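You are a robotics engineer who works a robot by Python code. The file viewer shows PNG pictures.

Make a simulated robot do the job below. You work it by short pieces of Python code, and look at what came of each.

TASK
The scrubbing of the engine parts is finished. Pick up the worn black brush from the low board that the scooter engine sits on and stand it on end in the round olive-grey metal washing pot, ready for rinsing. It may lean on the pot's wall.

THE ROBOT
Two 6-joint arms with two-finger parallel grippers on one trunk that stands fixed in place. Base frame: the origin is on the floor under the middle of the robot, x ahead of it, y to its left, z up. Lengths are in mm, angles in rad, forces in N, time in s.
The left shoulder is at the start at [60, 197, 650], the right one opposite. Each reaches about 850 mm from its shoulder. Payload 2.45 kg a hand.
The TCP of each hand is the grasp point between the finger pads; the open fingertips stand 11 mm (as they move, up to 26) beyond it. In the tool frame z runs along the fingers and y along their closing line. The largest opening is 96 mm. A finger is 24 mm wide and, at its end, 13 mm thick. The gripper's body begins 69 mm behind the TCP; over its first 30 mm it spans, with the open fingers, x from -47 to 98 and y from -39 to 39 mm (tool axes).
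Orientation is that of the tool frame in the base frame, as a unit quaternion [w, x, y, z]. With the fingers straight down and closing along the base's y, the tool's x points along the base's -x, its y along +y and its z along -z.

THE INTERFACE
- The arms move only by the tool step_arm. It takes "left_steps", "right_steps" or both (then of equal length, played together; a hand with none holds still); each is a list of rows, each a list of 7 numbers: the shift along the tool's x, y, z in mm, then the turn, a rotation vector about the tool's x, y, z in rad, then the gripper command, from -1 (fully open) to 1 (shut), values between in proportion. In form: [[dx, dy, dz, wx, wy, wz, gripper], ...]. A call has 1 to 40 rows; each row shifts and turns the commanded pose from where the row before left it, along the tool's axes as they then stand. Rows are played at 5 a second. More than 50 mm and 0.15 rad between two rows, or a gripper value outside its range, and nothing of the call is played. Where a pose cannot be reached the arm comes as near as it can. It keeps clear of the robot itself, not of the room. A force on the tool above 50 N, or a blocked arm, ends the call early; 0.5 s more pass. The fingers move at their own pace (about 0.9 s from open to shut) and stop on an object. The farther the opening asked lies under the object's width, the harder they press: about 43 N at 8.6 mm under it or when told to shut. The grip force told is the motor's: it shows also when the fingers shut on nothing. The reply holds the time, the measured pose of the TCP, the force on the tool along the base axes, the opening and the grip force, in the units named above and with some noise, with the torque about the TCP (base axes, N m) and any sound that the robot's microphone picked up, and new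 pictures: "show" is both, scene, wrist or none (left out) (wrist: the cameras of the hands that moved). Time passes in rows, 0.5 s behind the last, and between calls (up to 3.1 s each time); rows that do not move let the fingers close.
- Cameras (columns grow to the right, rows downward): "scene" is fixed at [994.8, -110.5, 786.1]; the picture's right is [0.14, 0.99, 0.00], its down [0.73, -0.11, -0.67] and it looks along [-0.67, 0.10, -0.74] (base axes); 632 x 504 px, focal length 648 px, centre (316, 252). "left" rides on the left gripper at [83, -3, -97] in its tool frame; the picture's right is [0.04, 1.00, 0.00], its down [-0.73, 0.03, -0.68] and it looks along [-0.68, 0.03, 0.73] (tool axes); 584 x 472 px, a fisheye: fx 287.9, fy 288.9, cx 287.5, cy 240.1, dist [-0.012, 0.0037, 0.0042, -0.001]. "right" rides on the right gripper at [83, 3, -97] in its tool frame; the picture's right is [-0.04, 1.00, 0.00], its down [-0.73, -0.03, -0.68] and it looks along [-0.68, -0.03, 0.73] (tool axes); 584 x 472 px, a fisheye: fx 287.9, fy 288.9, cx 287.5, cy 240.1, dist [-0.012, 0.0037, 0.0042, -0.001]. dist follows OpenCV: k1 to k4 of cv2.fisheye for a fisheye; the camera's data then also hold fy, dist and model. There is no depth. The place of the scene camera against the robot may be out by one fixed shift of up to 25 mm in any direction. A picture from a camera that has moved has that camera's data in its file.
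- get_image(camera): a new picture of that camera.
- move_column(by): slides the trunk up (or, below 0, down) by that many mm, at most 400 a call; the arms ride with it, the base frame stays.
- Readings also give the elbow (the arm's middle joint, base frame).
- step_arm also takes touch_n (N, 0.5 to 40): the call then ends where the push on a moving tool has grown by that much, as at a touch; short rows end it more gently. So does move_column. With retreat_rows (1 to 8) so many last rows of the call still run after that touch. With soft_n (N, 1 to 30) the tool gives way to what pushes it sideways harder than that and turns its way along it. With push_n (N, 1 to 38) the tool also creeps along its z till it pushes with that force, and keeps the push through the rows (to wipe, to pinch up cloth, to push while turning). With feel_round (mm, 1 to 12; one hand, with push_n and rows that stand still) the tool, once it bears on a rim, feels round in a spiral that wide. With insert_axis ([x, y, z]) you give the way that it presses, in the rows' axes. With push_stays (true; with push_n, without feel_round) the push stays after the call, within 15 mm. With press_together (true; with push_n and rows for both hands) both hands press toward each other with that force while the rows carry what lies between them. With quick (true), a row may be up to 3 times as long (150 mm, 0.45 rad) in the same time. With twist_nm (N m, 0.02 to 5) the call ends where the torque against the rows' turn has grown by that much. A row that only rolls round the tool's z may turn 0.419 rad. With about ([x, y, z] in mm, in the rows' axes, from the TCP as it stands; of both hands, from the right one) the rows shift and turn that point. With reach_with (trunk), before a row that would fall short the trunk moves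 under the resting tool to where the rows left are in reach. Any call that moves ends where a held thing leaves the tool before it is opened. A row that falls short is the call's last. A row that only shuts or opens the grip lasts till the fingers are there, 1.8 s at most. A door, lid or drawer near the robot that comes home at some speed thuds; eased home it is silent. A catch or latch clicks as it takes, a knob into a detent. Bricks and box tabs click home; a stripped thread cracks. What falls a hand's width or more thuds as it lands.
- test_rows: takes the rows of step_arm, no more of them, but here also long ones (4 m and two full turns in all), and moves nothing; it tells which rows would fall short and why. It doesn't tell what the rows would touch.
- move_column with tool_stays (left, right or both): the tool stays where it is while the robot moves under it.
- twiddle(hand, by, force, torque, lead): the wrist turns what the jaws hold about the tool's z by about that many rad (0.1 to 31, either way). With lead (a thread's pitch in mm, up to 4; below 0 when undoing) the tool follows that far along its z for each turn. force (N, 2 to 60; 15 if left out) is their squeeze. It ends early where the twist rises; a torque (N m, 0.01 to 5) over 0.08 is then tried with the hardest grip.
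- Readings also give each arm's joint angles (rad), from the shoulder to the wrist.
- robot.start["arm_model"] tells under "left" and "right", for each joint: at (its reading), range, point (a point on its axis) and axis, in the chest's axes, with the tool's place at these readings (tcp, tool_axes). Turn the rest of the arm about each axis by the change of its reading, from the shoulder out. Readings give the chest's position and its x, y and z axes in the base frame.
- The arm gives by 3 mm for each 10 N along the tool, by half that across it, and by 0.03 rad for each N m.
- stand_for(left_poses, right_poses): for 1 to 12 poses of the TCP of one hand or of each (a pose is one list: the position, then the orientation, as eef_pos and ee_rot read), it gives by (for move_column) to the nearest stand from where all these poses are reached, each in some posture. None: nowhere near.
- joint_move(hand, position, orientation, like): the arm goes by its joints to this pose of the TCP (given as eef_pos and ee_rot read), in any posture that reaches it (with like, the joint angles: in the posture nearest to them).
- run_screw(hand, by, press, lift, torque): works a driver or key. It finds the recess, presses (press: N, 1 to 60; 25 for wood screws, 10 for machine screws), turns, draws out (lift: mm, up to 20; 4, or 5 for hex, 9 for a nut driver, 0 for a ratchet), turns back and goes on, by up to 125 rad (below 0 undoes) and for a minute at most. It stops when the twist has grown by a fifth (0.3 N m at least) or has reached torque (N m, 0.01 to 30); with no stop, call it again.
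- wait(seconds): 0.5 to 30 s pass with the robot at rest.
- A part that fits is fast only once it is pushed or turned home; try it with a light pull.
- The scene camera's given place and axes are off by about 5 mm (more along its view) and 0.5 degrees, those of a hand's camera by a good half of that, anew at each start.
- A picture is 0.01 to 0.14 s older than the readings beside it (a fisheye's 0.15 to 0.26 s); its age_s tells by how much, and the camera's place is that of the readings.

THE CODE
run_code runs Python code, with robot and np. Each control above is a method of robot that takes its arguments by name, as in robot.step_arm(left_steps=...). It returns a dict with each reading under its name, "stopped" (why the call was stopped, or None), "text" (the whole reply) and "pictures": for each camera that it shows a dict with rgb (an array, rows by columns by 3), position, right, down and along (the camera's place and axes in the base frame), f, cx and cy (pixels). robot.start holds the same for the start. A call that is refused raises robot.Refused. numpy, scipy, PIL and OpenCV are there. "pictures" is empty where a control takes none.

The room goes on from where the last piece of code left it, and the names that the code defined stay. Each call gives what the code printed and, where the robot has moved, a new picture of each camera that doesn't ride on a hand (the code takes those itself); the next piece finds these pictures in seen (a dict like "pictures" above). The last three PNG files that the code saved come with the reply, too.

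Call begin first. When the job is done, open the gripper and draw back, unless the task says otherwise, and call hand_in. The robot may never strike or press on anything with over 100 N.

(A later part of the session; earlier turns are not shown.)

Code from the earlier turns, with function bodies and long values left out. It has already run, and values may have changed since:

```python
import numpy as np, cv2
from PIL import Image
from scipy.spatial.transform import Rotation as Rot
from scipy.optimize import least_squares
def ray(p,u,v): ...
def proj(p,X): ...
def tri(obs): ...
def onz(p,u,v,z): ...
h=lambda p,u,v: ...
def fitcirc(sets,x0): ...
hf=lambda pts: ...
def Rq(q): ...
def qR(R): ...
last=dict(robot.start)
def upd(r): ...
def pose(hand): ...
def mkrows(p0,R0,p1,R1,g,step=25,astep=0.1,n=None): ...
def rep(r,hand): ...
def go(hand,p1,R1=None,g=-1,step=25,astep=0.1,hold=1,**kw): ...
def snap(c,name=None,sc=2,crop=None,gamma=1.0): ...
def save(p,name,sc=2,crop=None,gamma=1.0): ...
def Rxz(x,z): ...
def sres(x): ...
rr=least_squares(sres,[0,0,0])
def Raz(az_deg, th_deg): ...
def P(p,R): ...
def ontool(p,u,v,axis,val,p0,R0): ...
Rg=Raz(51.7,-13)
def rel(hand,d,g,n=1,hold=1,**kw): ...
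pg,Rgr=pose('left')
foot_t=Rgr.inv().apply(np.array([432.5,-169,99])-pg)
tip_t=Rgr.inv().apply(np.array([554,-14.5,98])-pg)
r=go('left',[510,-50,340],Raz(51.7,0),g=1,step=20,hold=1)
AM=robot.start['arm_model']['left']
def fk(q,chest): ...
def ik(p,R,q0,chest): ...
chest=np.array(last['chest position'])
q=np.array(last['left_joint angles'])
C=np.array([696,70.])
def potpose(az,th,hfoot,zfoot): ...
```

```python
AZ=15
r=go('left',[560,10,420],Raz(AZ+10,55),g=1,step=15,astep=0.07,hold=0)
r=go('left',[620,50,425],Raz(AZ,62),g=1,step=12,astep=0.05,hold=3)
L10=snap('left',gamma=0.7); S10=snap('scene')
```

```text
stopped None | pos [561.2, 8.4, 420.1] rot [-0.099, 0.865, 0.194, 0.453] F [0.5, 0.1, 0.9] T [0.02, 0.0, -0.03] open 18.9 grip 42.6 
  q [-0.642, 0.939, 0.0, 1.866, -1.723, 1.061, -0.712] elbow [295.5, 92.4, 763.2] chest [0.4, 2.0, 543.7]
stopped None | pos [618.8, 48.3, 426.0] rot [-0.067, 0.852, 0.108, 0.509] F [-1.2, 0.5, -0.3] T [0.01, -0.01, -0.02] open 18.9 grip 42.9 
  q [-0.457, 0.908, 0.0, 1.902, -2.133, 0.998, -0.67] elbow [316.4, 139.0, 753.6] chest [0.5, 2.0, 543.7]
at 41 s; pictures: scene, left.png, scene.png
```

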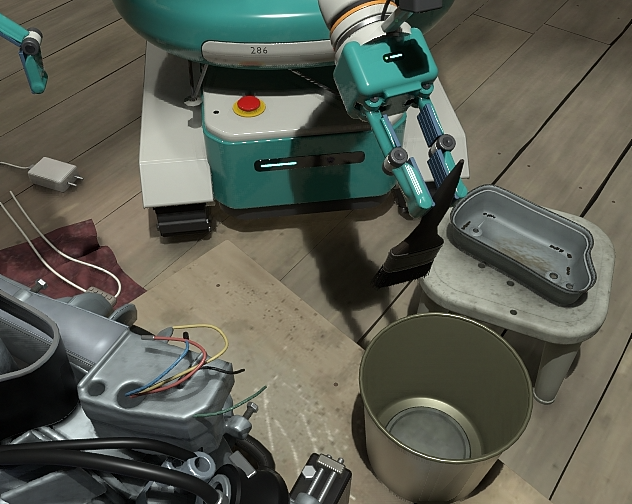

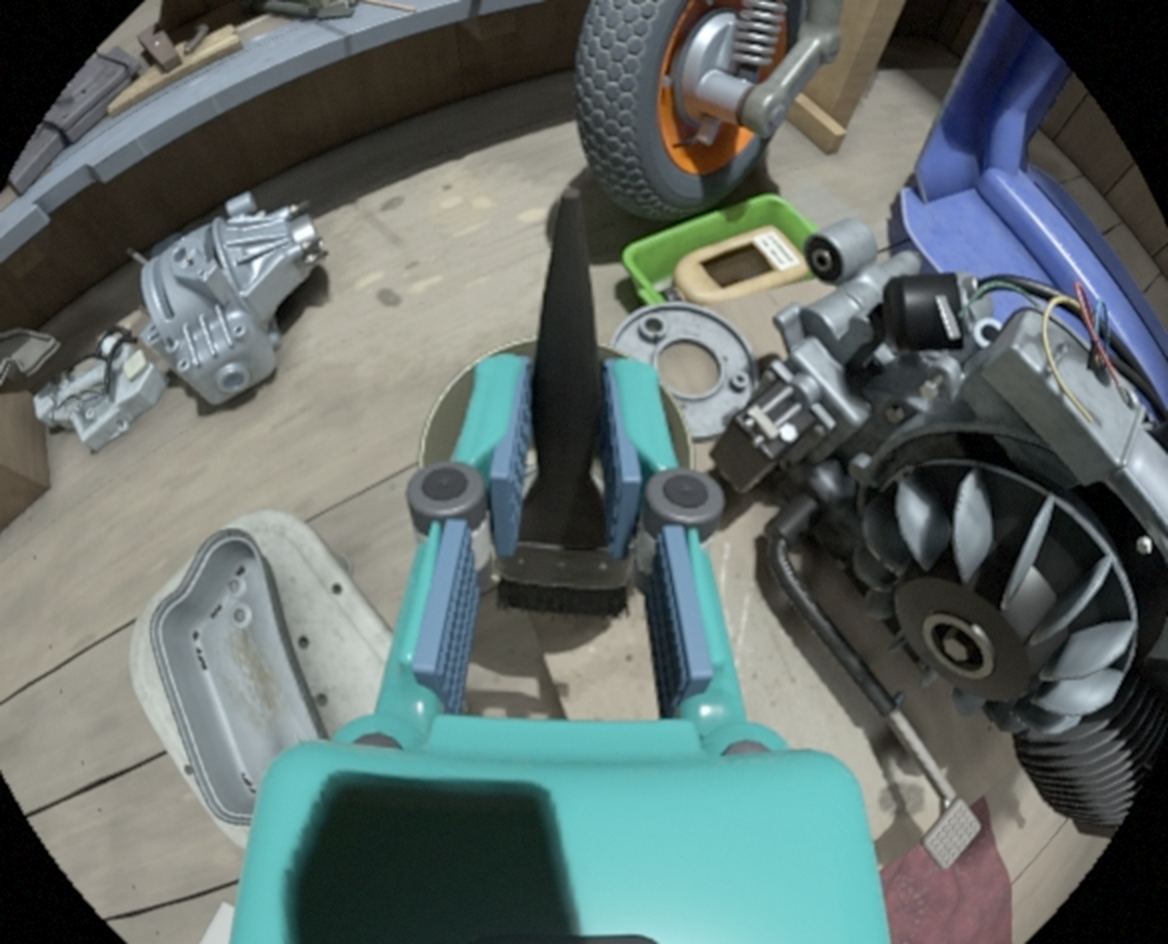

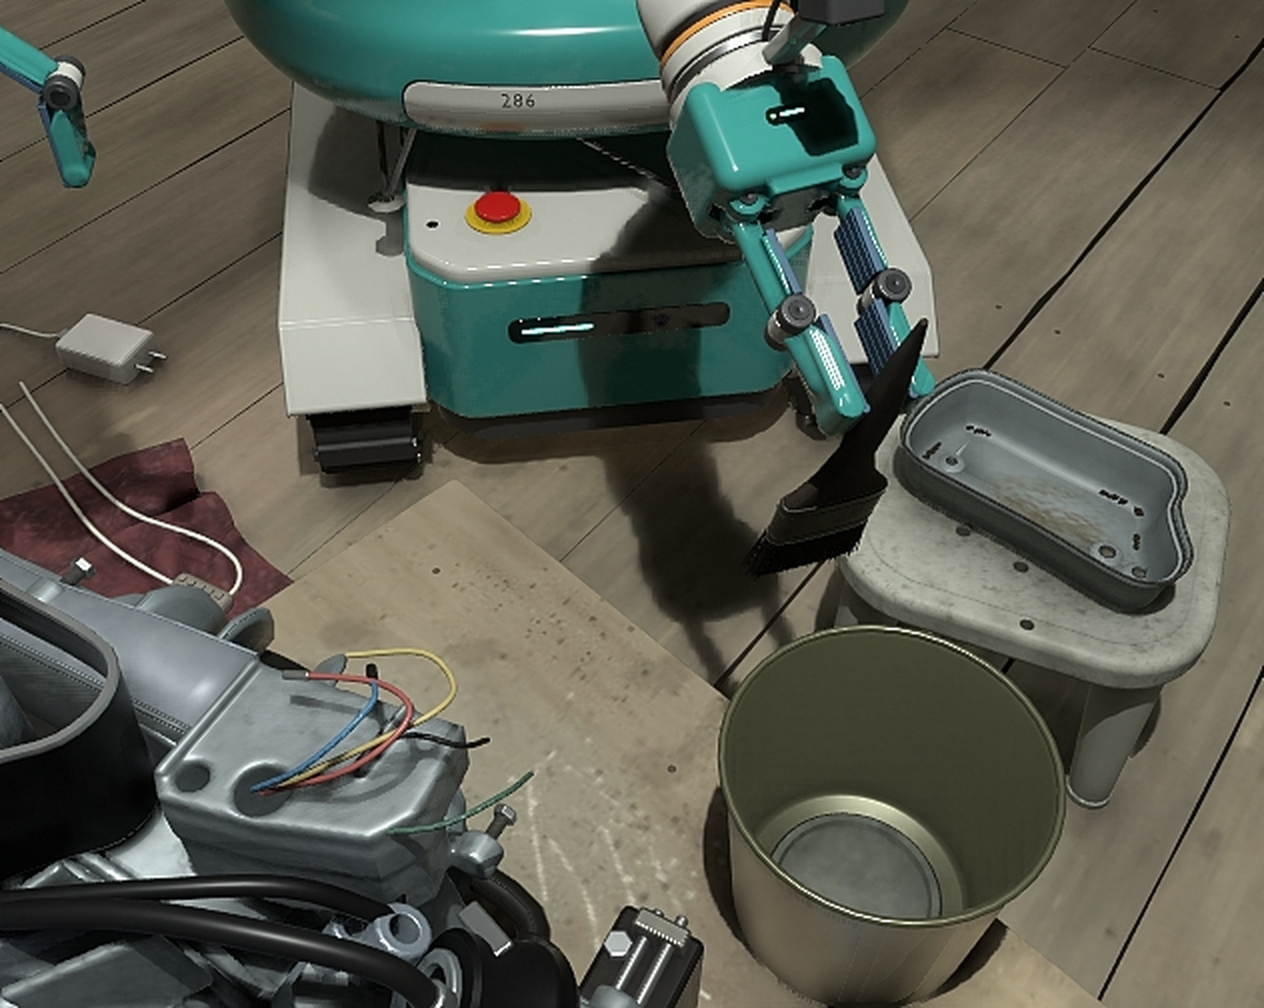

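```python
def overlay(p,name,sc=2,crop=None,gamma=0.8):
    a=(255*(p['rgb']/255.)**gamma).astype(np.uint8); x0,y0=0,0
    if crop: x0,y0,x1,y1=crop; a=a[y0:y1,x0:x1]
    a=cv2.resize(a,None,fx=sc,fy=sc,interpolation=cv2.INTER_CUBIC)
    p0,R0=pose('left')
    def dots(X,c,r=2):
        for u,v in proj(p,X): cv2.circle(a,(int((u-x0+.5)*sc),int((v-y0+.5)*sc)),r,c,-1)
    t=np.linspace(0,2*np.pi,36)
    dots(np.c_[C[0]+81*np.cos(t),C[1]+81*np.sin(t),233+0*t],(255,255,0),1)
    dots(np.c_[C[0]+46*np.cos(t),C[1]+46*np.sin(t),97+0*t],(0,255,255),1)
    dots(p0+R0.apply([foot_t,foot_t+[0,30,0],foot_t-[0,30,0],tip_t]),(255,0,0),3)
    Image.fromarray(a).save(name+'.png')
def scene():
    p=dict(robot.get_image(camera='scene')['pictures']['scene']); p['position']=np.array(p['position'])+rr.x; return p
r=go('right',[560,-190,430],Raz(240,-25),g=-1,step=20,astep=0.08,hold=1)
r=go('left',*potpose(AZ,62,5,270),g=1,step=12,astep=0.05,hold=3)
R11=robot.get_image(camera='right')['pictures']['right']; overlay(R11,'right')
L11=robot.get_image(camera='left')['pictures']['left']; overlay(L11,'left')
S11=scene(); overlay(S11,'scene')
```

```text
stopped None | pos [561.9, -190.6, 430.8] rot [0.188, -0.487, 0.846, 0.111] F [0.0, -0.7, 0.3] T [0.01, -0.01, -0.02] open 95.8 grip 0.1 
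  q [0.089, 0.576, 0.0, 1.677, 0.087, 0.679, -1.234] elbow [272.5, -304.8, 784.1] chest [0.5, 2.0, 543.7]
stopped None | pos [720.9, 77.9, 415.1] rot [-0.068, 0.849, 0.11, 0.513] F [0.2, 0.5, -0.6] T [0.01, -0.01, 0.0] open 18.9 grip 43.2 
  q [-0.309, 1.045, 0.0, 1.513, -2.133, 0.815, -0.888] elbow [354.0, 158.0, 706.7] chest [0.6, 2.0, 543.7]
at 47 s; pictures: scene, right.png, left.png, scene.png
```

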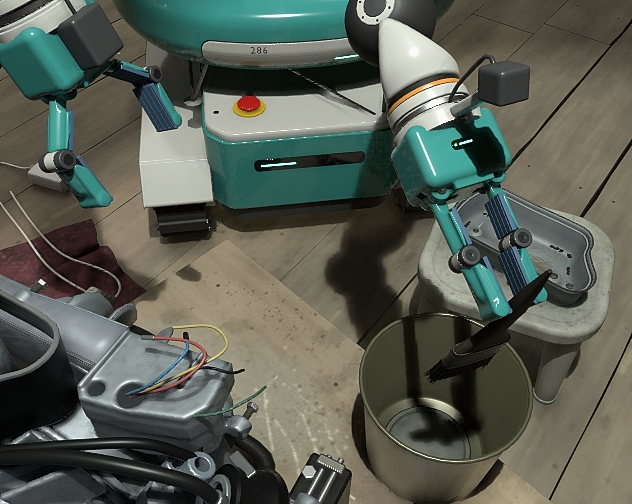

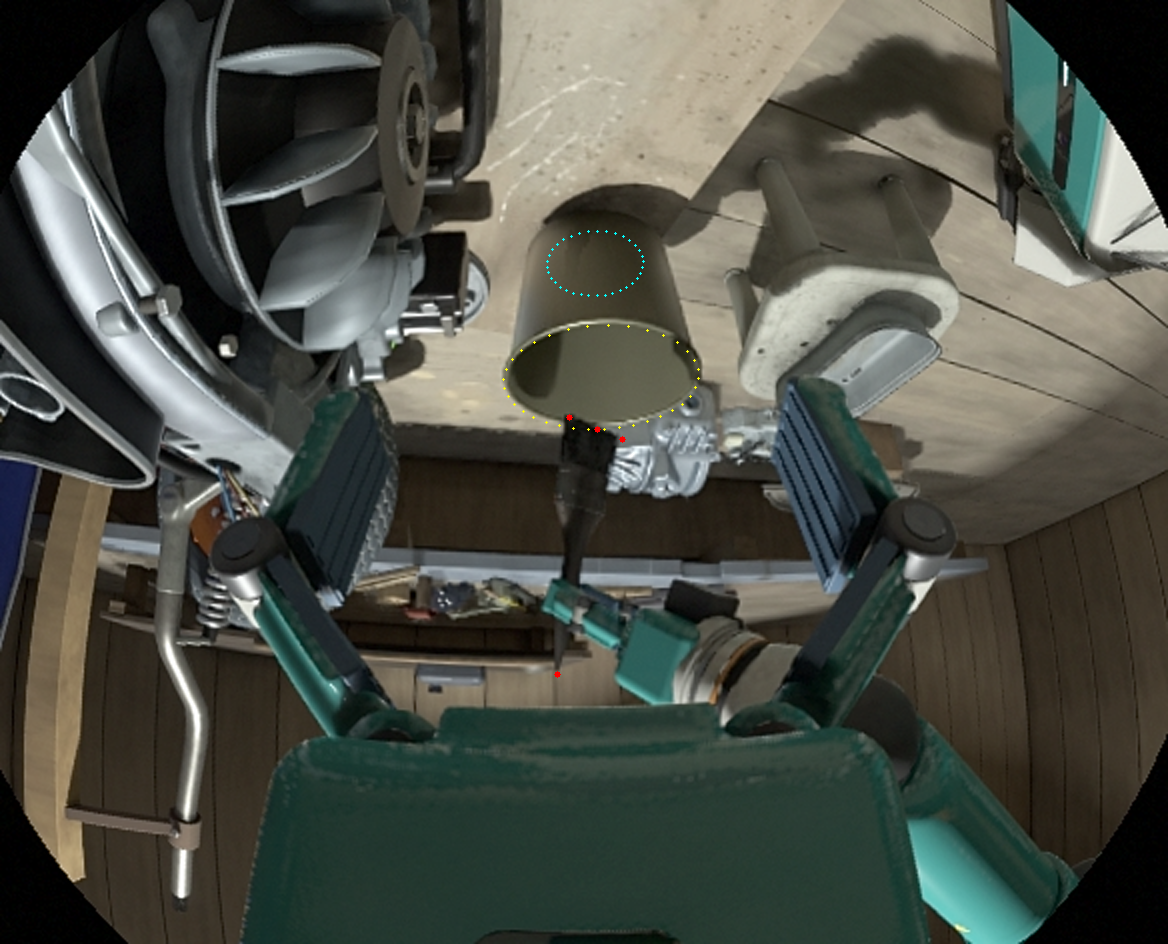

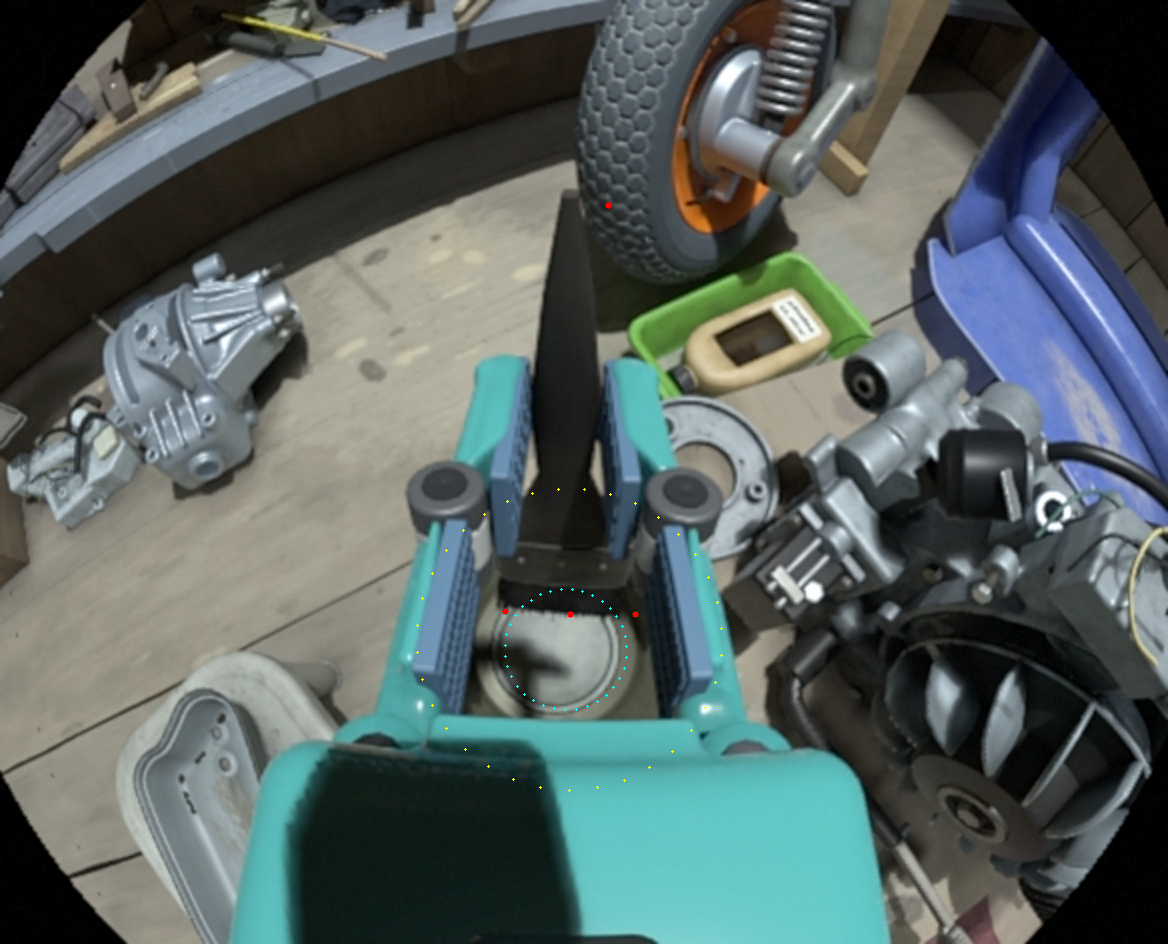

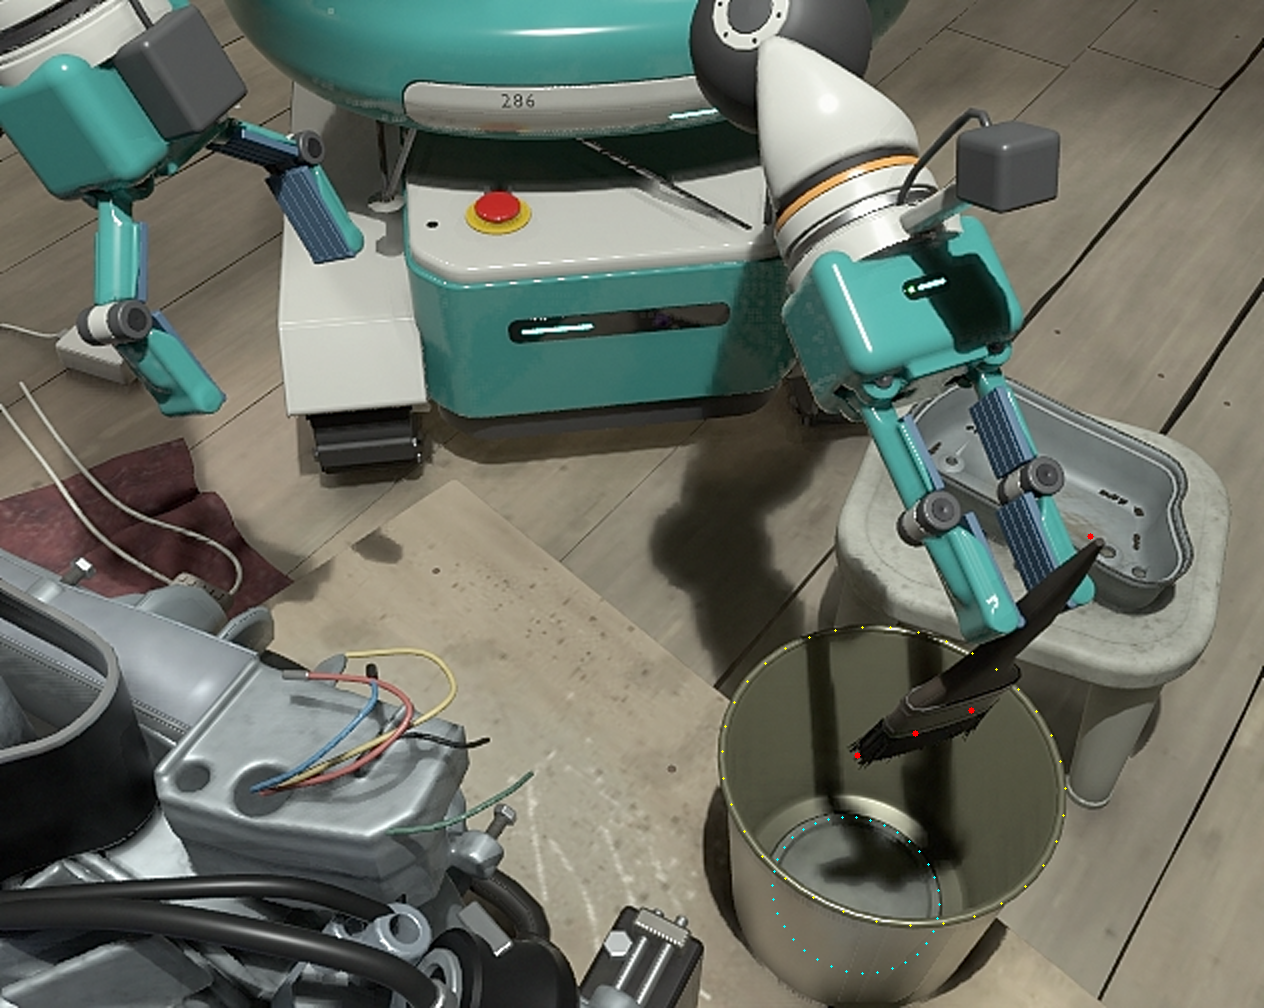

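```python
r=go('left',*potpose(AZ,61,10,170),g=1,step=10,astep=0.05,hold=0,touch_n=4)
if not r['stopped']: r=go('left',*potpose(AZ,61,17,118),g=1,step=5,astep=0.05,hold=2,touch_n=3)
def rot180(name): Image.open(name+'.png').rotate(180).save(name+'.png')
R12=robot.get_image(camera='right')['pictures']['right']; overlay(R12,'right',5,(210,80,410,300),0.7); rot180('right')
L12=robot.get_image(camera='left')['pictures']['left']; overlay(L12,'left',3,(120,70,450,380),0.7)
S12=scene(); overlay(S12,'scene',4,(320,220,600,504))
```

```text
stopped None | pos [724.5, 78.5, 313.1] rot [-0.067, 0.854, 0.112, 0.504] F [0.4, 0.0, 0.5] T [0.0, -0.01, 0.01] open 18.9 grip 42.7 
  q [-0.241, 1.271, 0.0, 1.4, -2.272, 0.84, -0.75] elbow [380.6, 146.2, 632.8] chest [0.6, 2.0, 543.7]
stopped None | pos [732.8, 80.3, 261.6] rot [-0.065, 0.855, 0.114, 0.502] F [0.0, 0.0, -0.4] T [0.0, 0.02, -0.02] open 18.9 grip 42.8 
  q [-0.201, 1.408, 0.0, 1.267, -2.318, 0.827, -0.726] elbow [387.8, 143.4, 586.4] chest [0.6, 2.0, 543.7]
at 54 s; pictures: scene, right.png, left.png, scene.png
```

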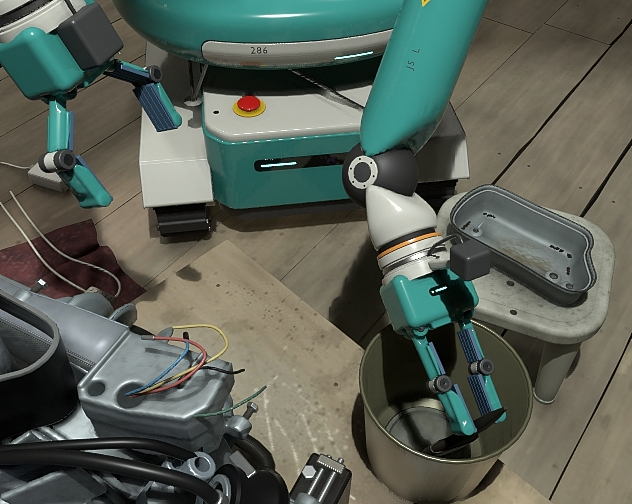

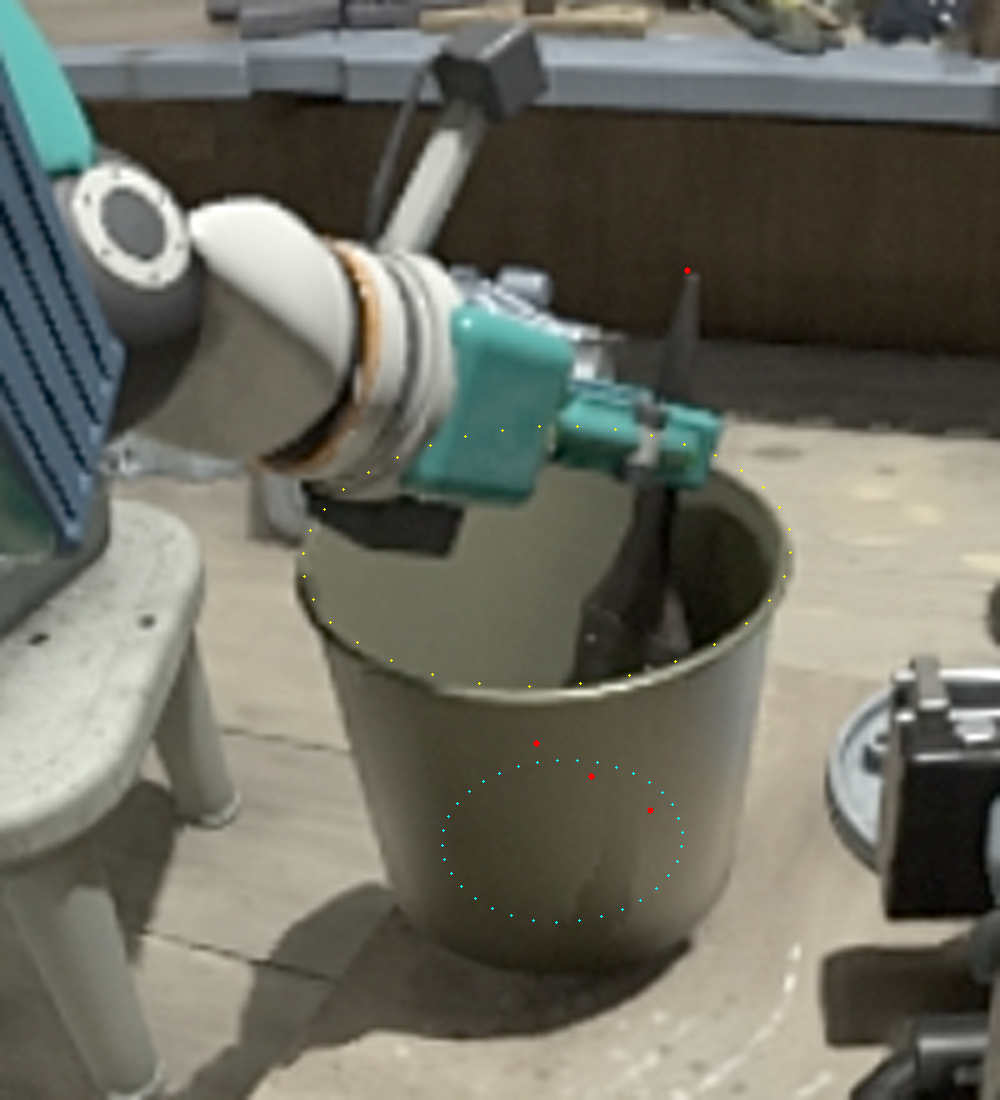

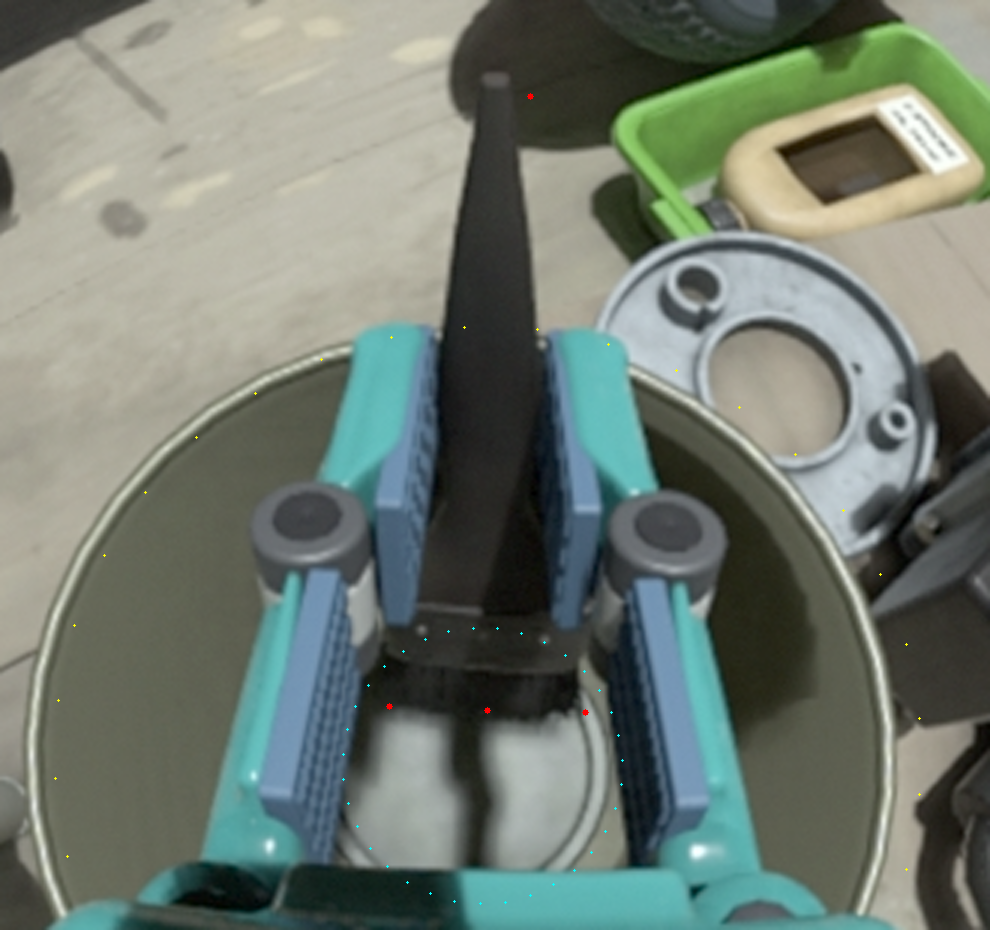

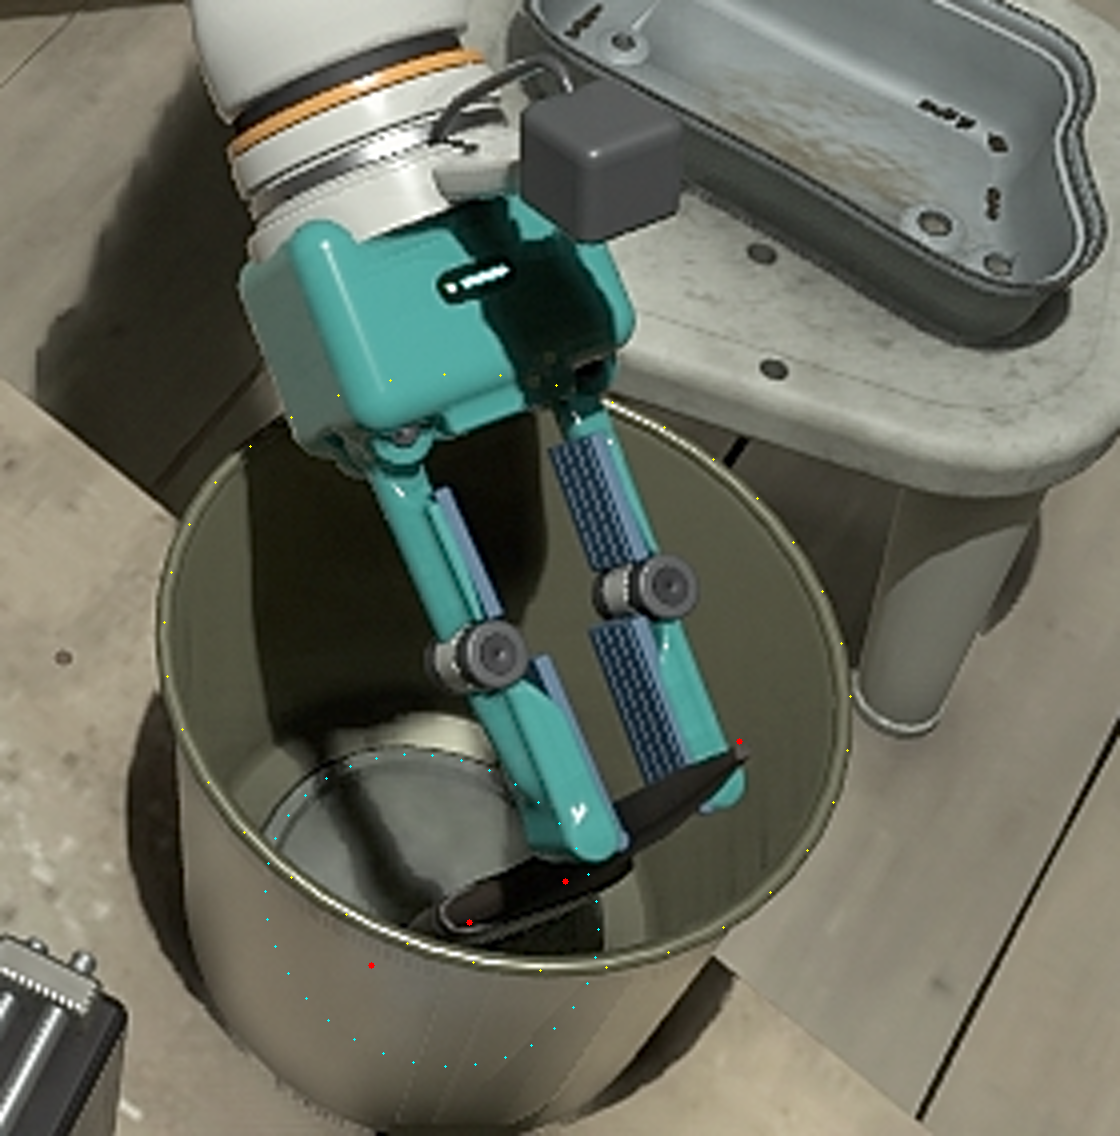

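```python
pt,Rt=potpose(AZ,61,17,91); pt=pt+np.array([-0.5,2,0])
r=go('left',pt,Rt,g=1,step=1.0,astep=0.05,hold=0,touch_n=1.8)
p0,R0=pose('left'); print('foot',p0+R0.apply(foot_t))
r=upd(robot.wait(seconds=1)); rep(r,'left')
R13=robot.get_image(camera='right')['pictures']['right']; overlay(R13,'right',5,(210,80,410,300),0.7); rot180('right')
L13=robot.get_image(camera='left')['pictures']['left']; overlay(L13,'left',3,(120,70,450,380),0.7)
S13=scene(); overlay(S13,'scene',4,(320,220,600,504))
```

```text
stopped stopped in row 26 (left hand): the force on the tool changed by as much as was asked; the commanded pose now lies on the row's line, as far along as the tool got | pos [730.8, 82.5, 236.6] rot [-0.066, 0.855, 0.115, 0.502] F [-0.6, -0.2, 0.7] T [0.0, -0.05, 0.0] open 18.9 grip 42.5 
  q [-0.178, 1.47, 0.0, 1.222, -2.356, 0.833, -0.7] elbow [390.1, 142.4, 564.4] chest [0.5, 2.0, 543.7]
foot [710.171  75.811  92.729]
stopped None | pos [730.7, 82.4, 236.6] rot [-0.066, 0.855, 0.114, 0.502] F [-0.4, 0.3, 0.4] T [0.04, -0.03, -0.01] open 18.9 grip 43.0 
  q [-0.178, 1.47, 0.0, 1.222, -2.356, 0.833, -0.702] elbow [390.1, 142.4, 564.4] chest [0.5, 2.0, 543.7]
at 61 s; pictures: scene, right.png, left.png, scene.png
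```

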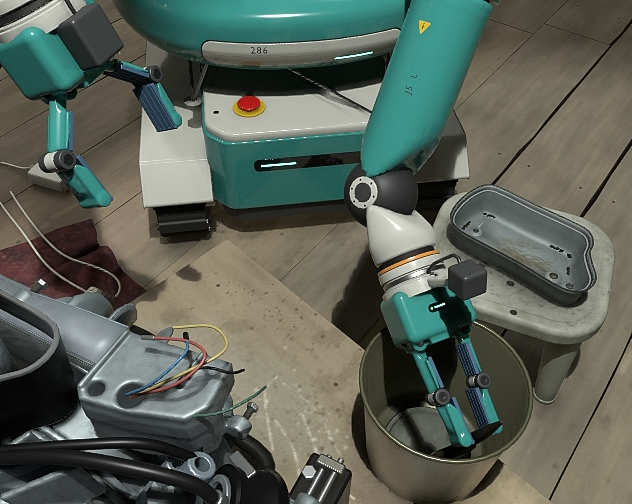

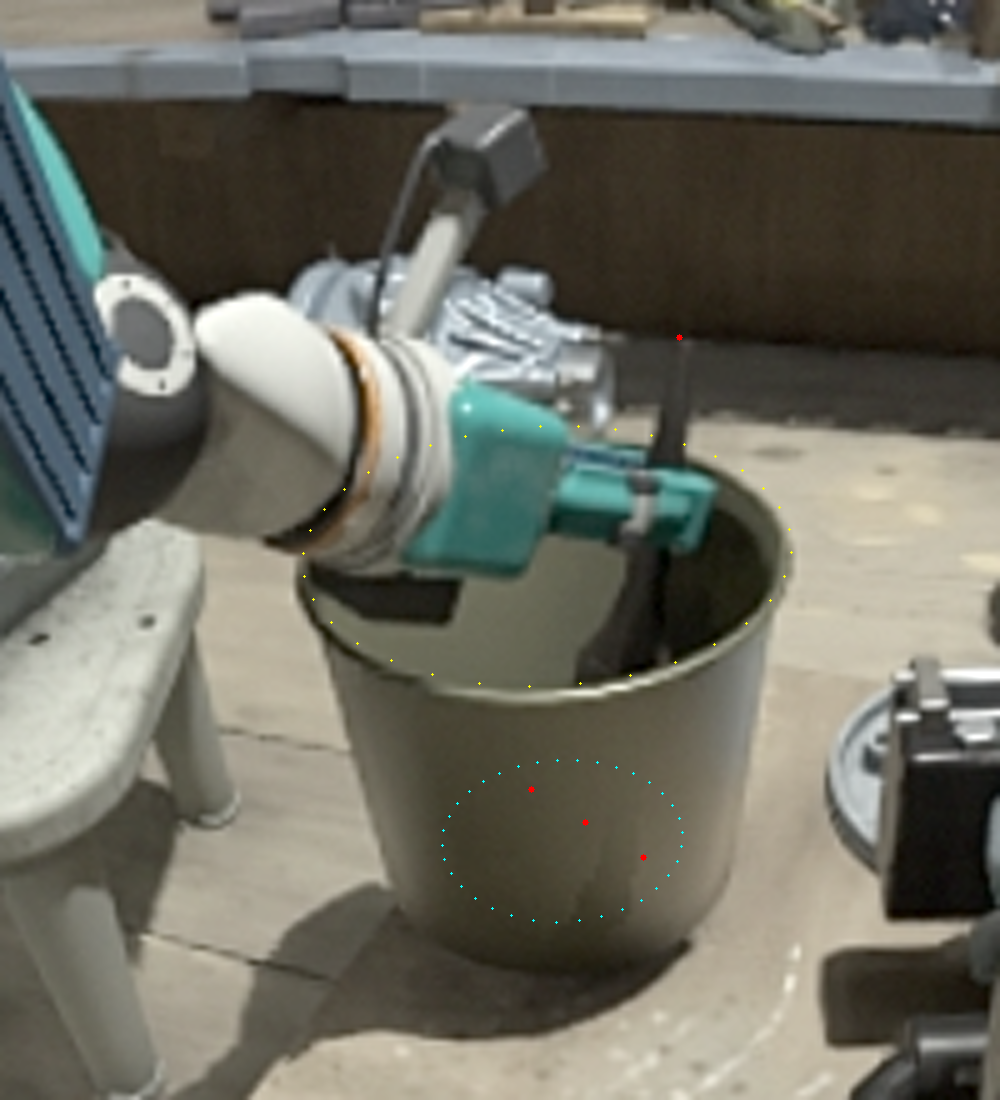

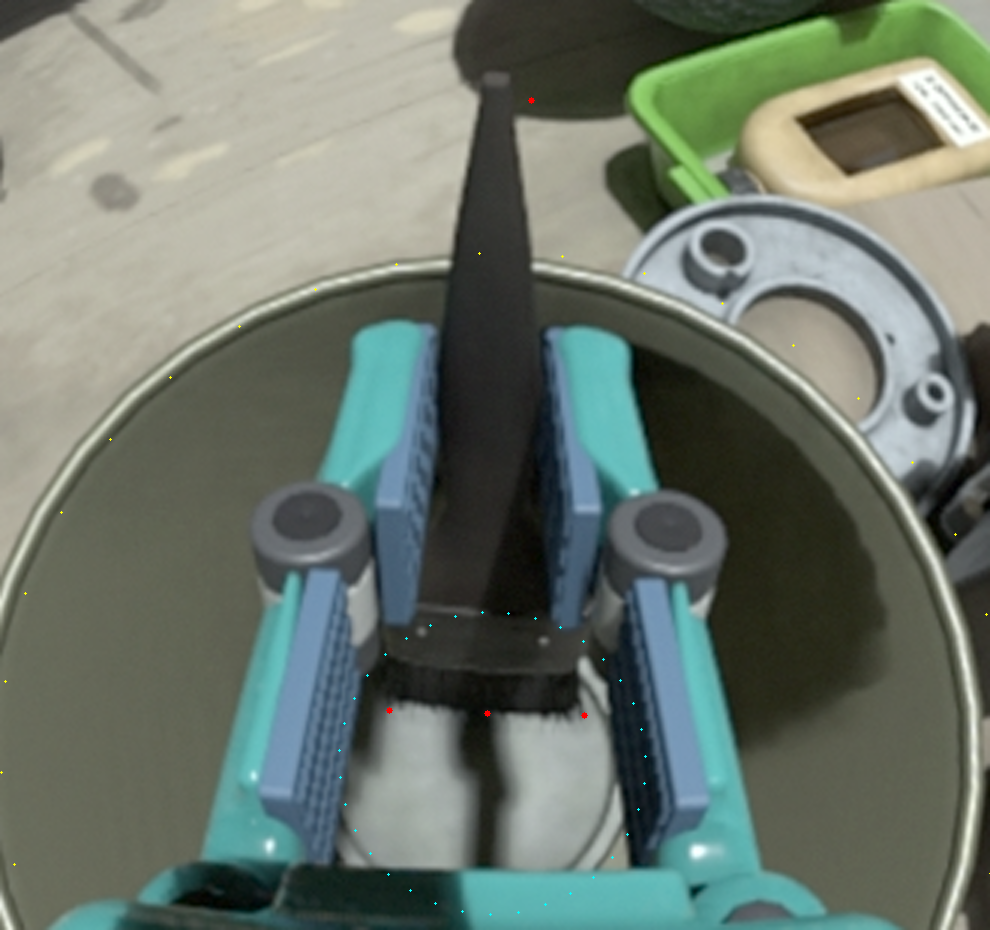

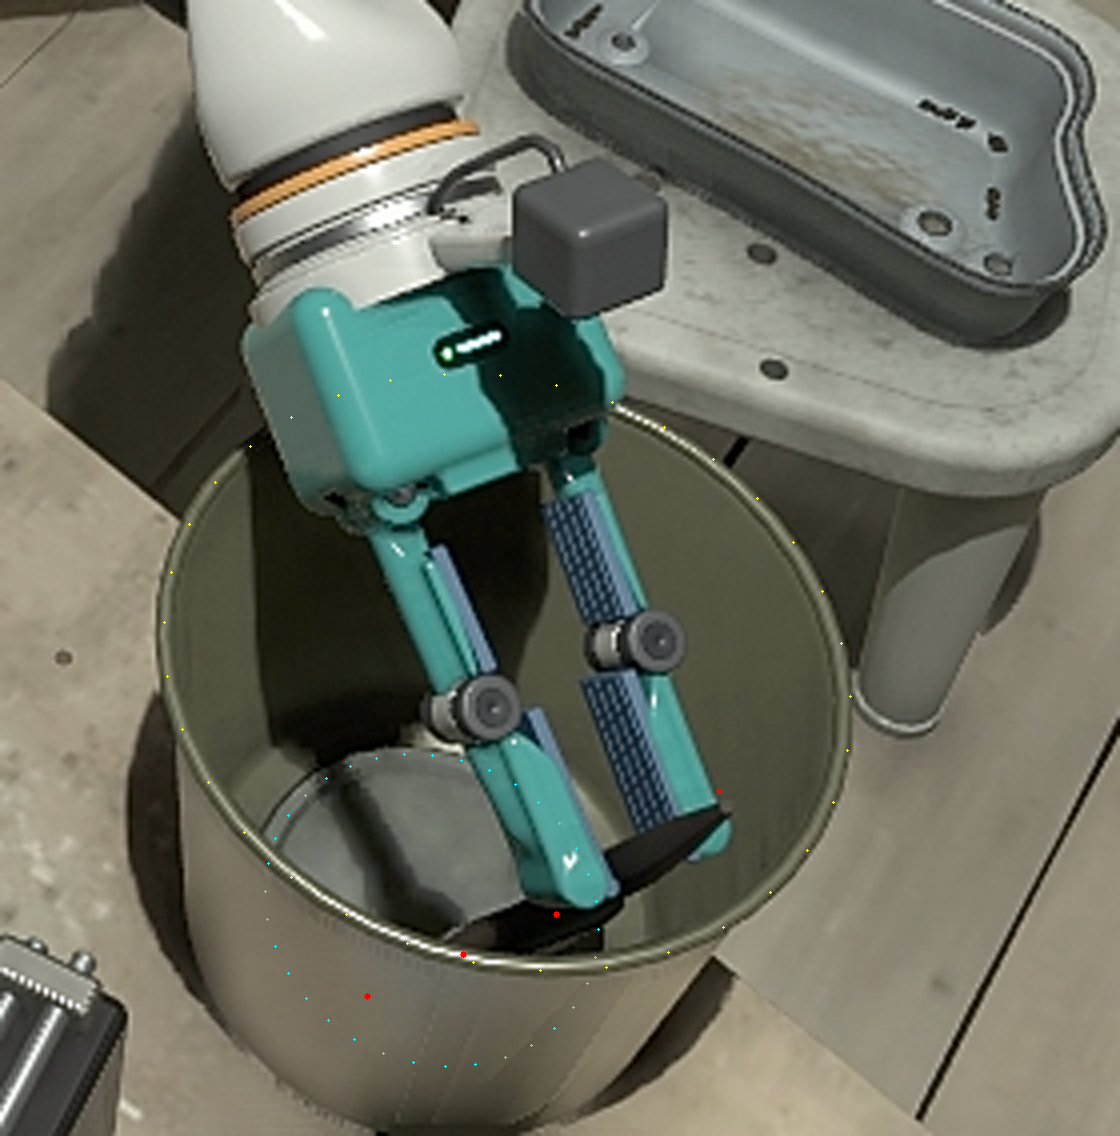

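```python
r=rel('left',[0,0,4],1,n=2,hold=1)
r=rel('left',[4.5,1.2,0],1,n=3,hold=1,touch_n=3)
r=rel('left',[0,0,-8],1,n=11,hold=0,touch_n=2.5)
p0,R0=pose('left'); print('foot',p0+R0.apply(foot_t))
r=upd(robot.wait(seconds=1.5)); rep(r,'left')
L14=robot.get_image(camera='left')['pictures']['left']; overlay(L14,'left',3,(120,70,450,380),0.7)
S14=scene(); overlay(S14,'scene',4,(320,220,600,504))
```

```text
stopped None | pos [733.5, 82.2, 239.9] rot [-0.065, 0.855, 0.114, 0.502] F [-0.7, -0.3, -1.1] T [-0.01, 0.0, 0.06] open 18.9 grip 43.1 
  q [-0.18, 1.464, 0.0, 1.222, -2.349, 0.827, -0.707] elbow [392.8, 142.6, 567.8] chest [0.6, 2.0, 543.7]
stopped None | pos [736.4, 83.6, 239.3] rot [-0.065, 0.855, 0.114, 0.502] F [-0.6, -0.4, -0.9] T [-0.01, 0.03, 0.02] open 18.9 grip 43.5 
  q [-0.176, 1.47, 0.0, 1.203, -2.344, 0.817, -0.719] elbow [390.3, 139.0, 563.2] chest [0.6, 2.0, 543.7]
stopped stopped in row 9 (left hand): the force on the tool changed by as much as was asked; the commanded pose now lies on the row's line, as far along as the tool got | pos [736.0, 83.3, 236.2] rot [-0.066, 0.854, 0.114, 0.503] F [0.1, 0.1, 1.5] T [0.03, 0.0, 0.01] open 18.9 grip 43.0 
  q [-0.173, 1.478, 0.0, 1.196, -2.349, 0.819, -0.717] elbow [389.9, 138.4, 562.3] chest [0.5, 2.0, 543.7]
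foot [715.732  76.841  92.267]
stopped None | pos [736.6, 83.5, 236.3] rot [-0.066, 0.855, 0.115, 0.502] F [0.1, -0.3, 0.7] T [0.01, -0.02, -0.01] open 18.9 grip 42.8 
  q [-0.173, 1.477, 0.0, 1.201, -2.351, 0.82, -0.714] elbow [393.0, 140.0, 563.5] chest [0.5, 2.0, 543.7]
at 67 s; pictures: scene, left.png, scene.png
```

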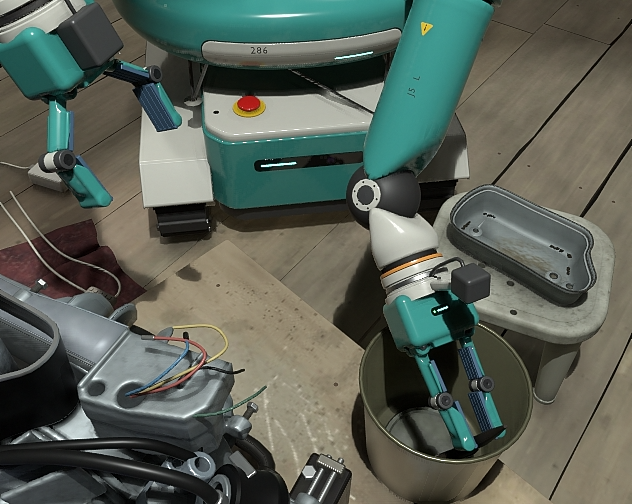

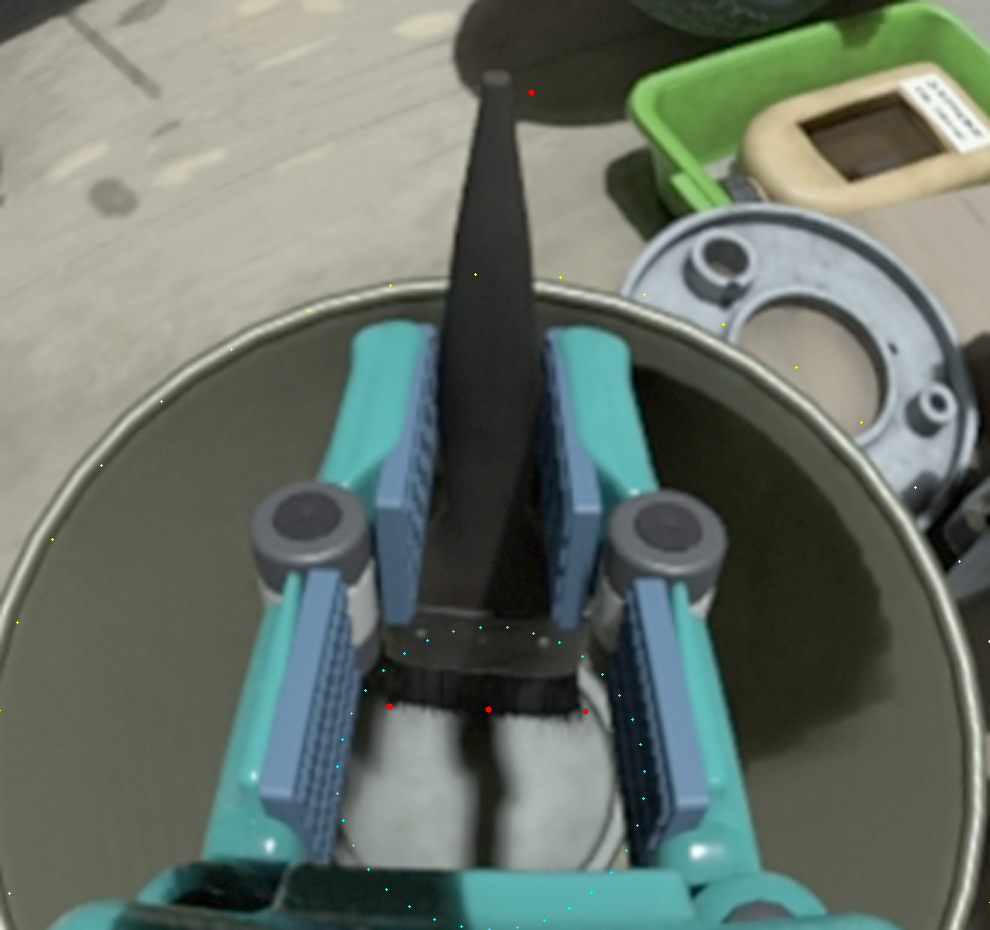

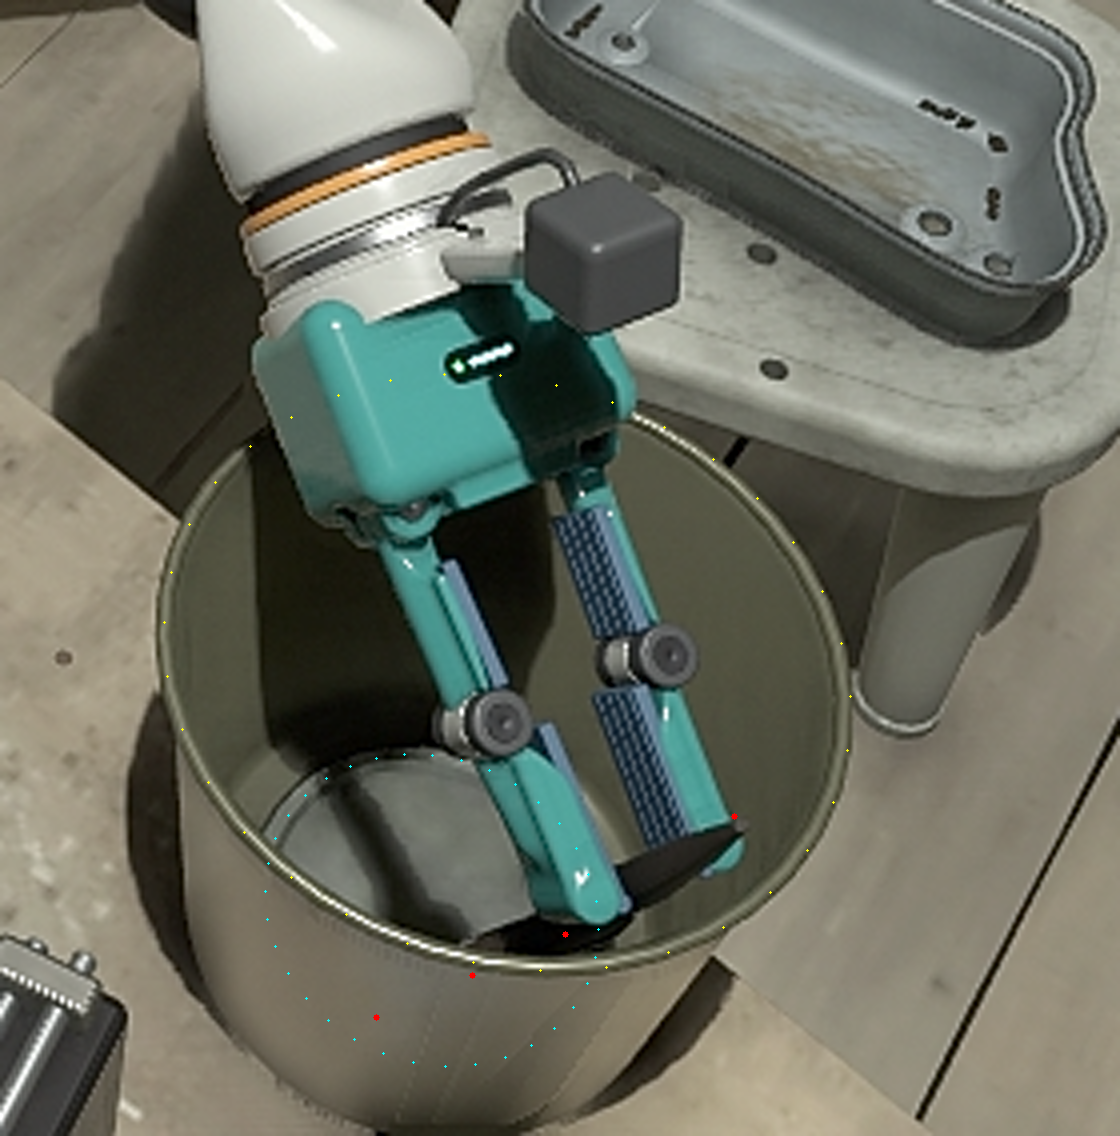

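```python
r=upd(robot.step_arm(left_steps=[[0,0,0,0,0,0,g] for g in (0.72,0.62,0.55,0.48,0.42,0.42,0.42,0.42)])); rep(r,'left'); print([l for l in r['text'].split('\n') if 'sound' in l or 'heard' in l])
r=upd(robot.wait(seconds=1.5)); rep(r,'left')
R15=robot.get_image(camera='right')['pictures']['right']; save(R15,'right',5,(210,80,410,300),0.7); rot180('right')
L15=snap('left',sc=3,crop=(120,70,450,380),gamma=0.7)
S15=snap('scene',sc=4,crop=(320,220,600,504))
```

```text
stopped None | pos [736.3, 83.2, 235.9] rot [-0.065, 0.854, 0.114, 0.503] F [0.3, -0.2, -0.4] T [0.04, -0.02, -0.01] open 27.8 grip 0.0 
  q [-0.173, 1.477, 0.0, 1.203, -2.356, 0.822, -0.709] elbow [393.7, 140.2, 560.7] chest [0.6, 2.0, 543.7]
[]
stopped None | pos [736.3, 83.2, 235.9] rot [-0.065, 0.854, 0.114, 0.503] F [-0.9, 0.3, -0.3] T [0.0, -0.03, 0.02] open 27.8 grip 0.1 
  q [-0.173, 1.477, 0.0, 1.203, -2.356, 0.822, -0.709] elbow [393.7, 140.2, 560.7] chest [0.6, 2.0, 543.7]
at 70 s; pictures: scene, right.png, left.png, scene.png
```

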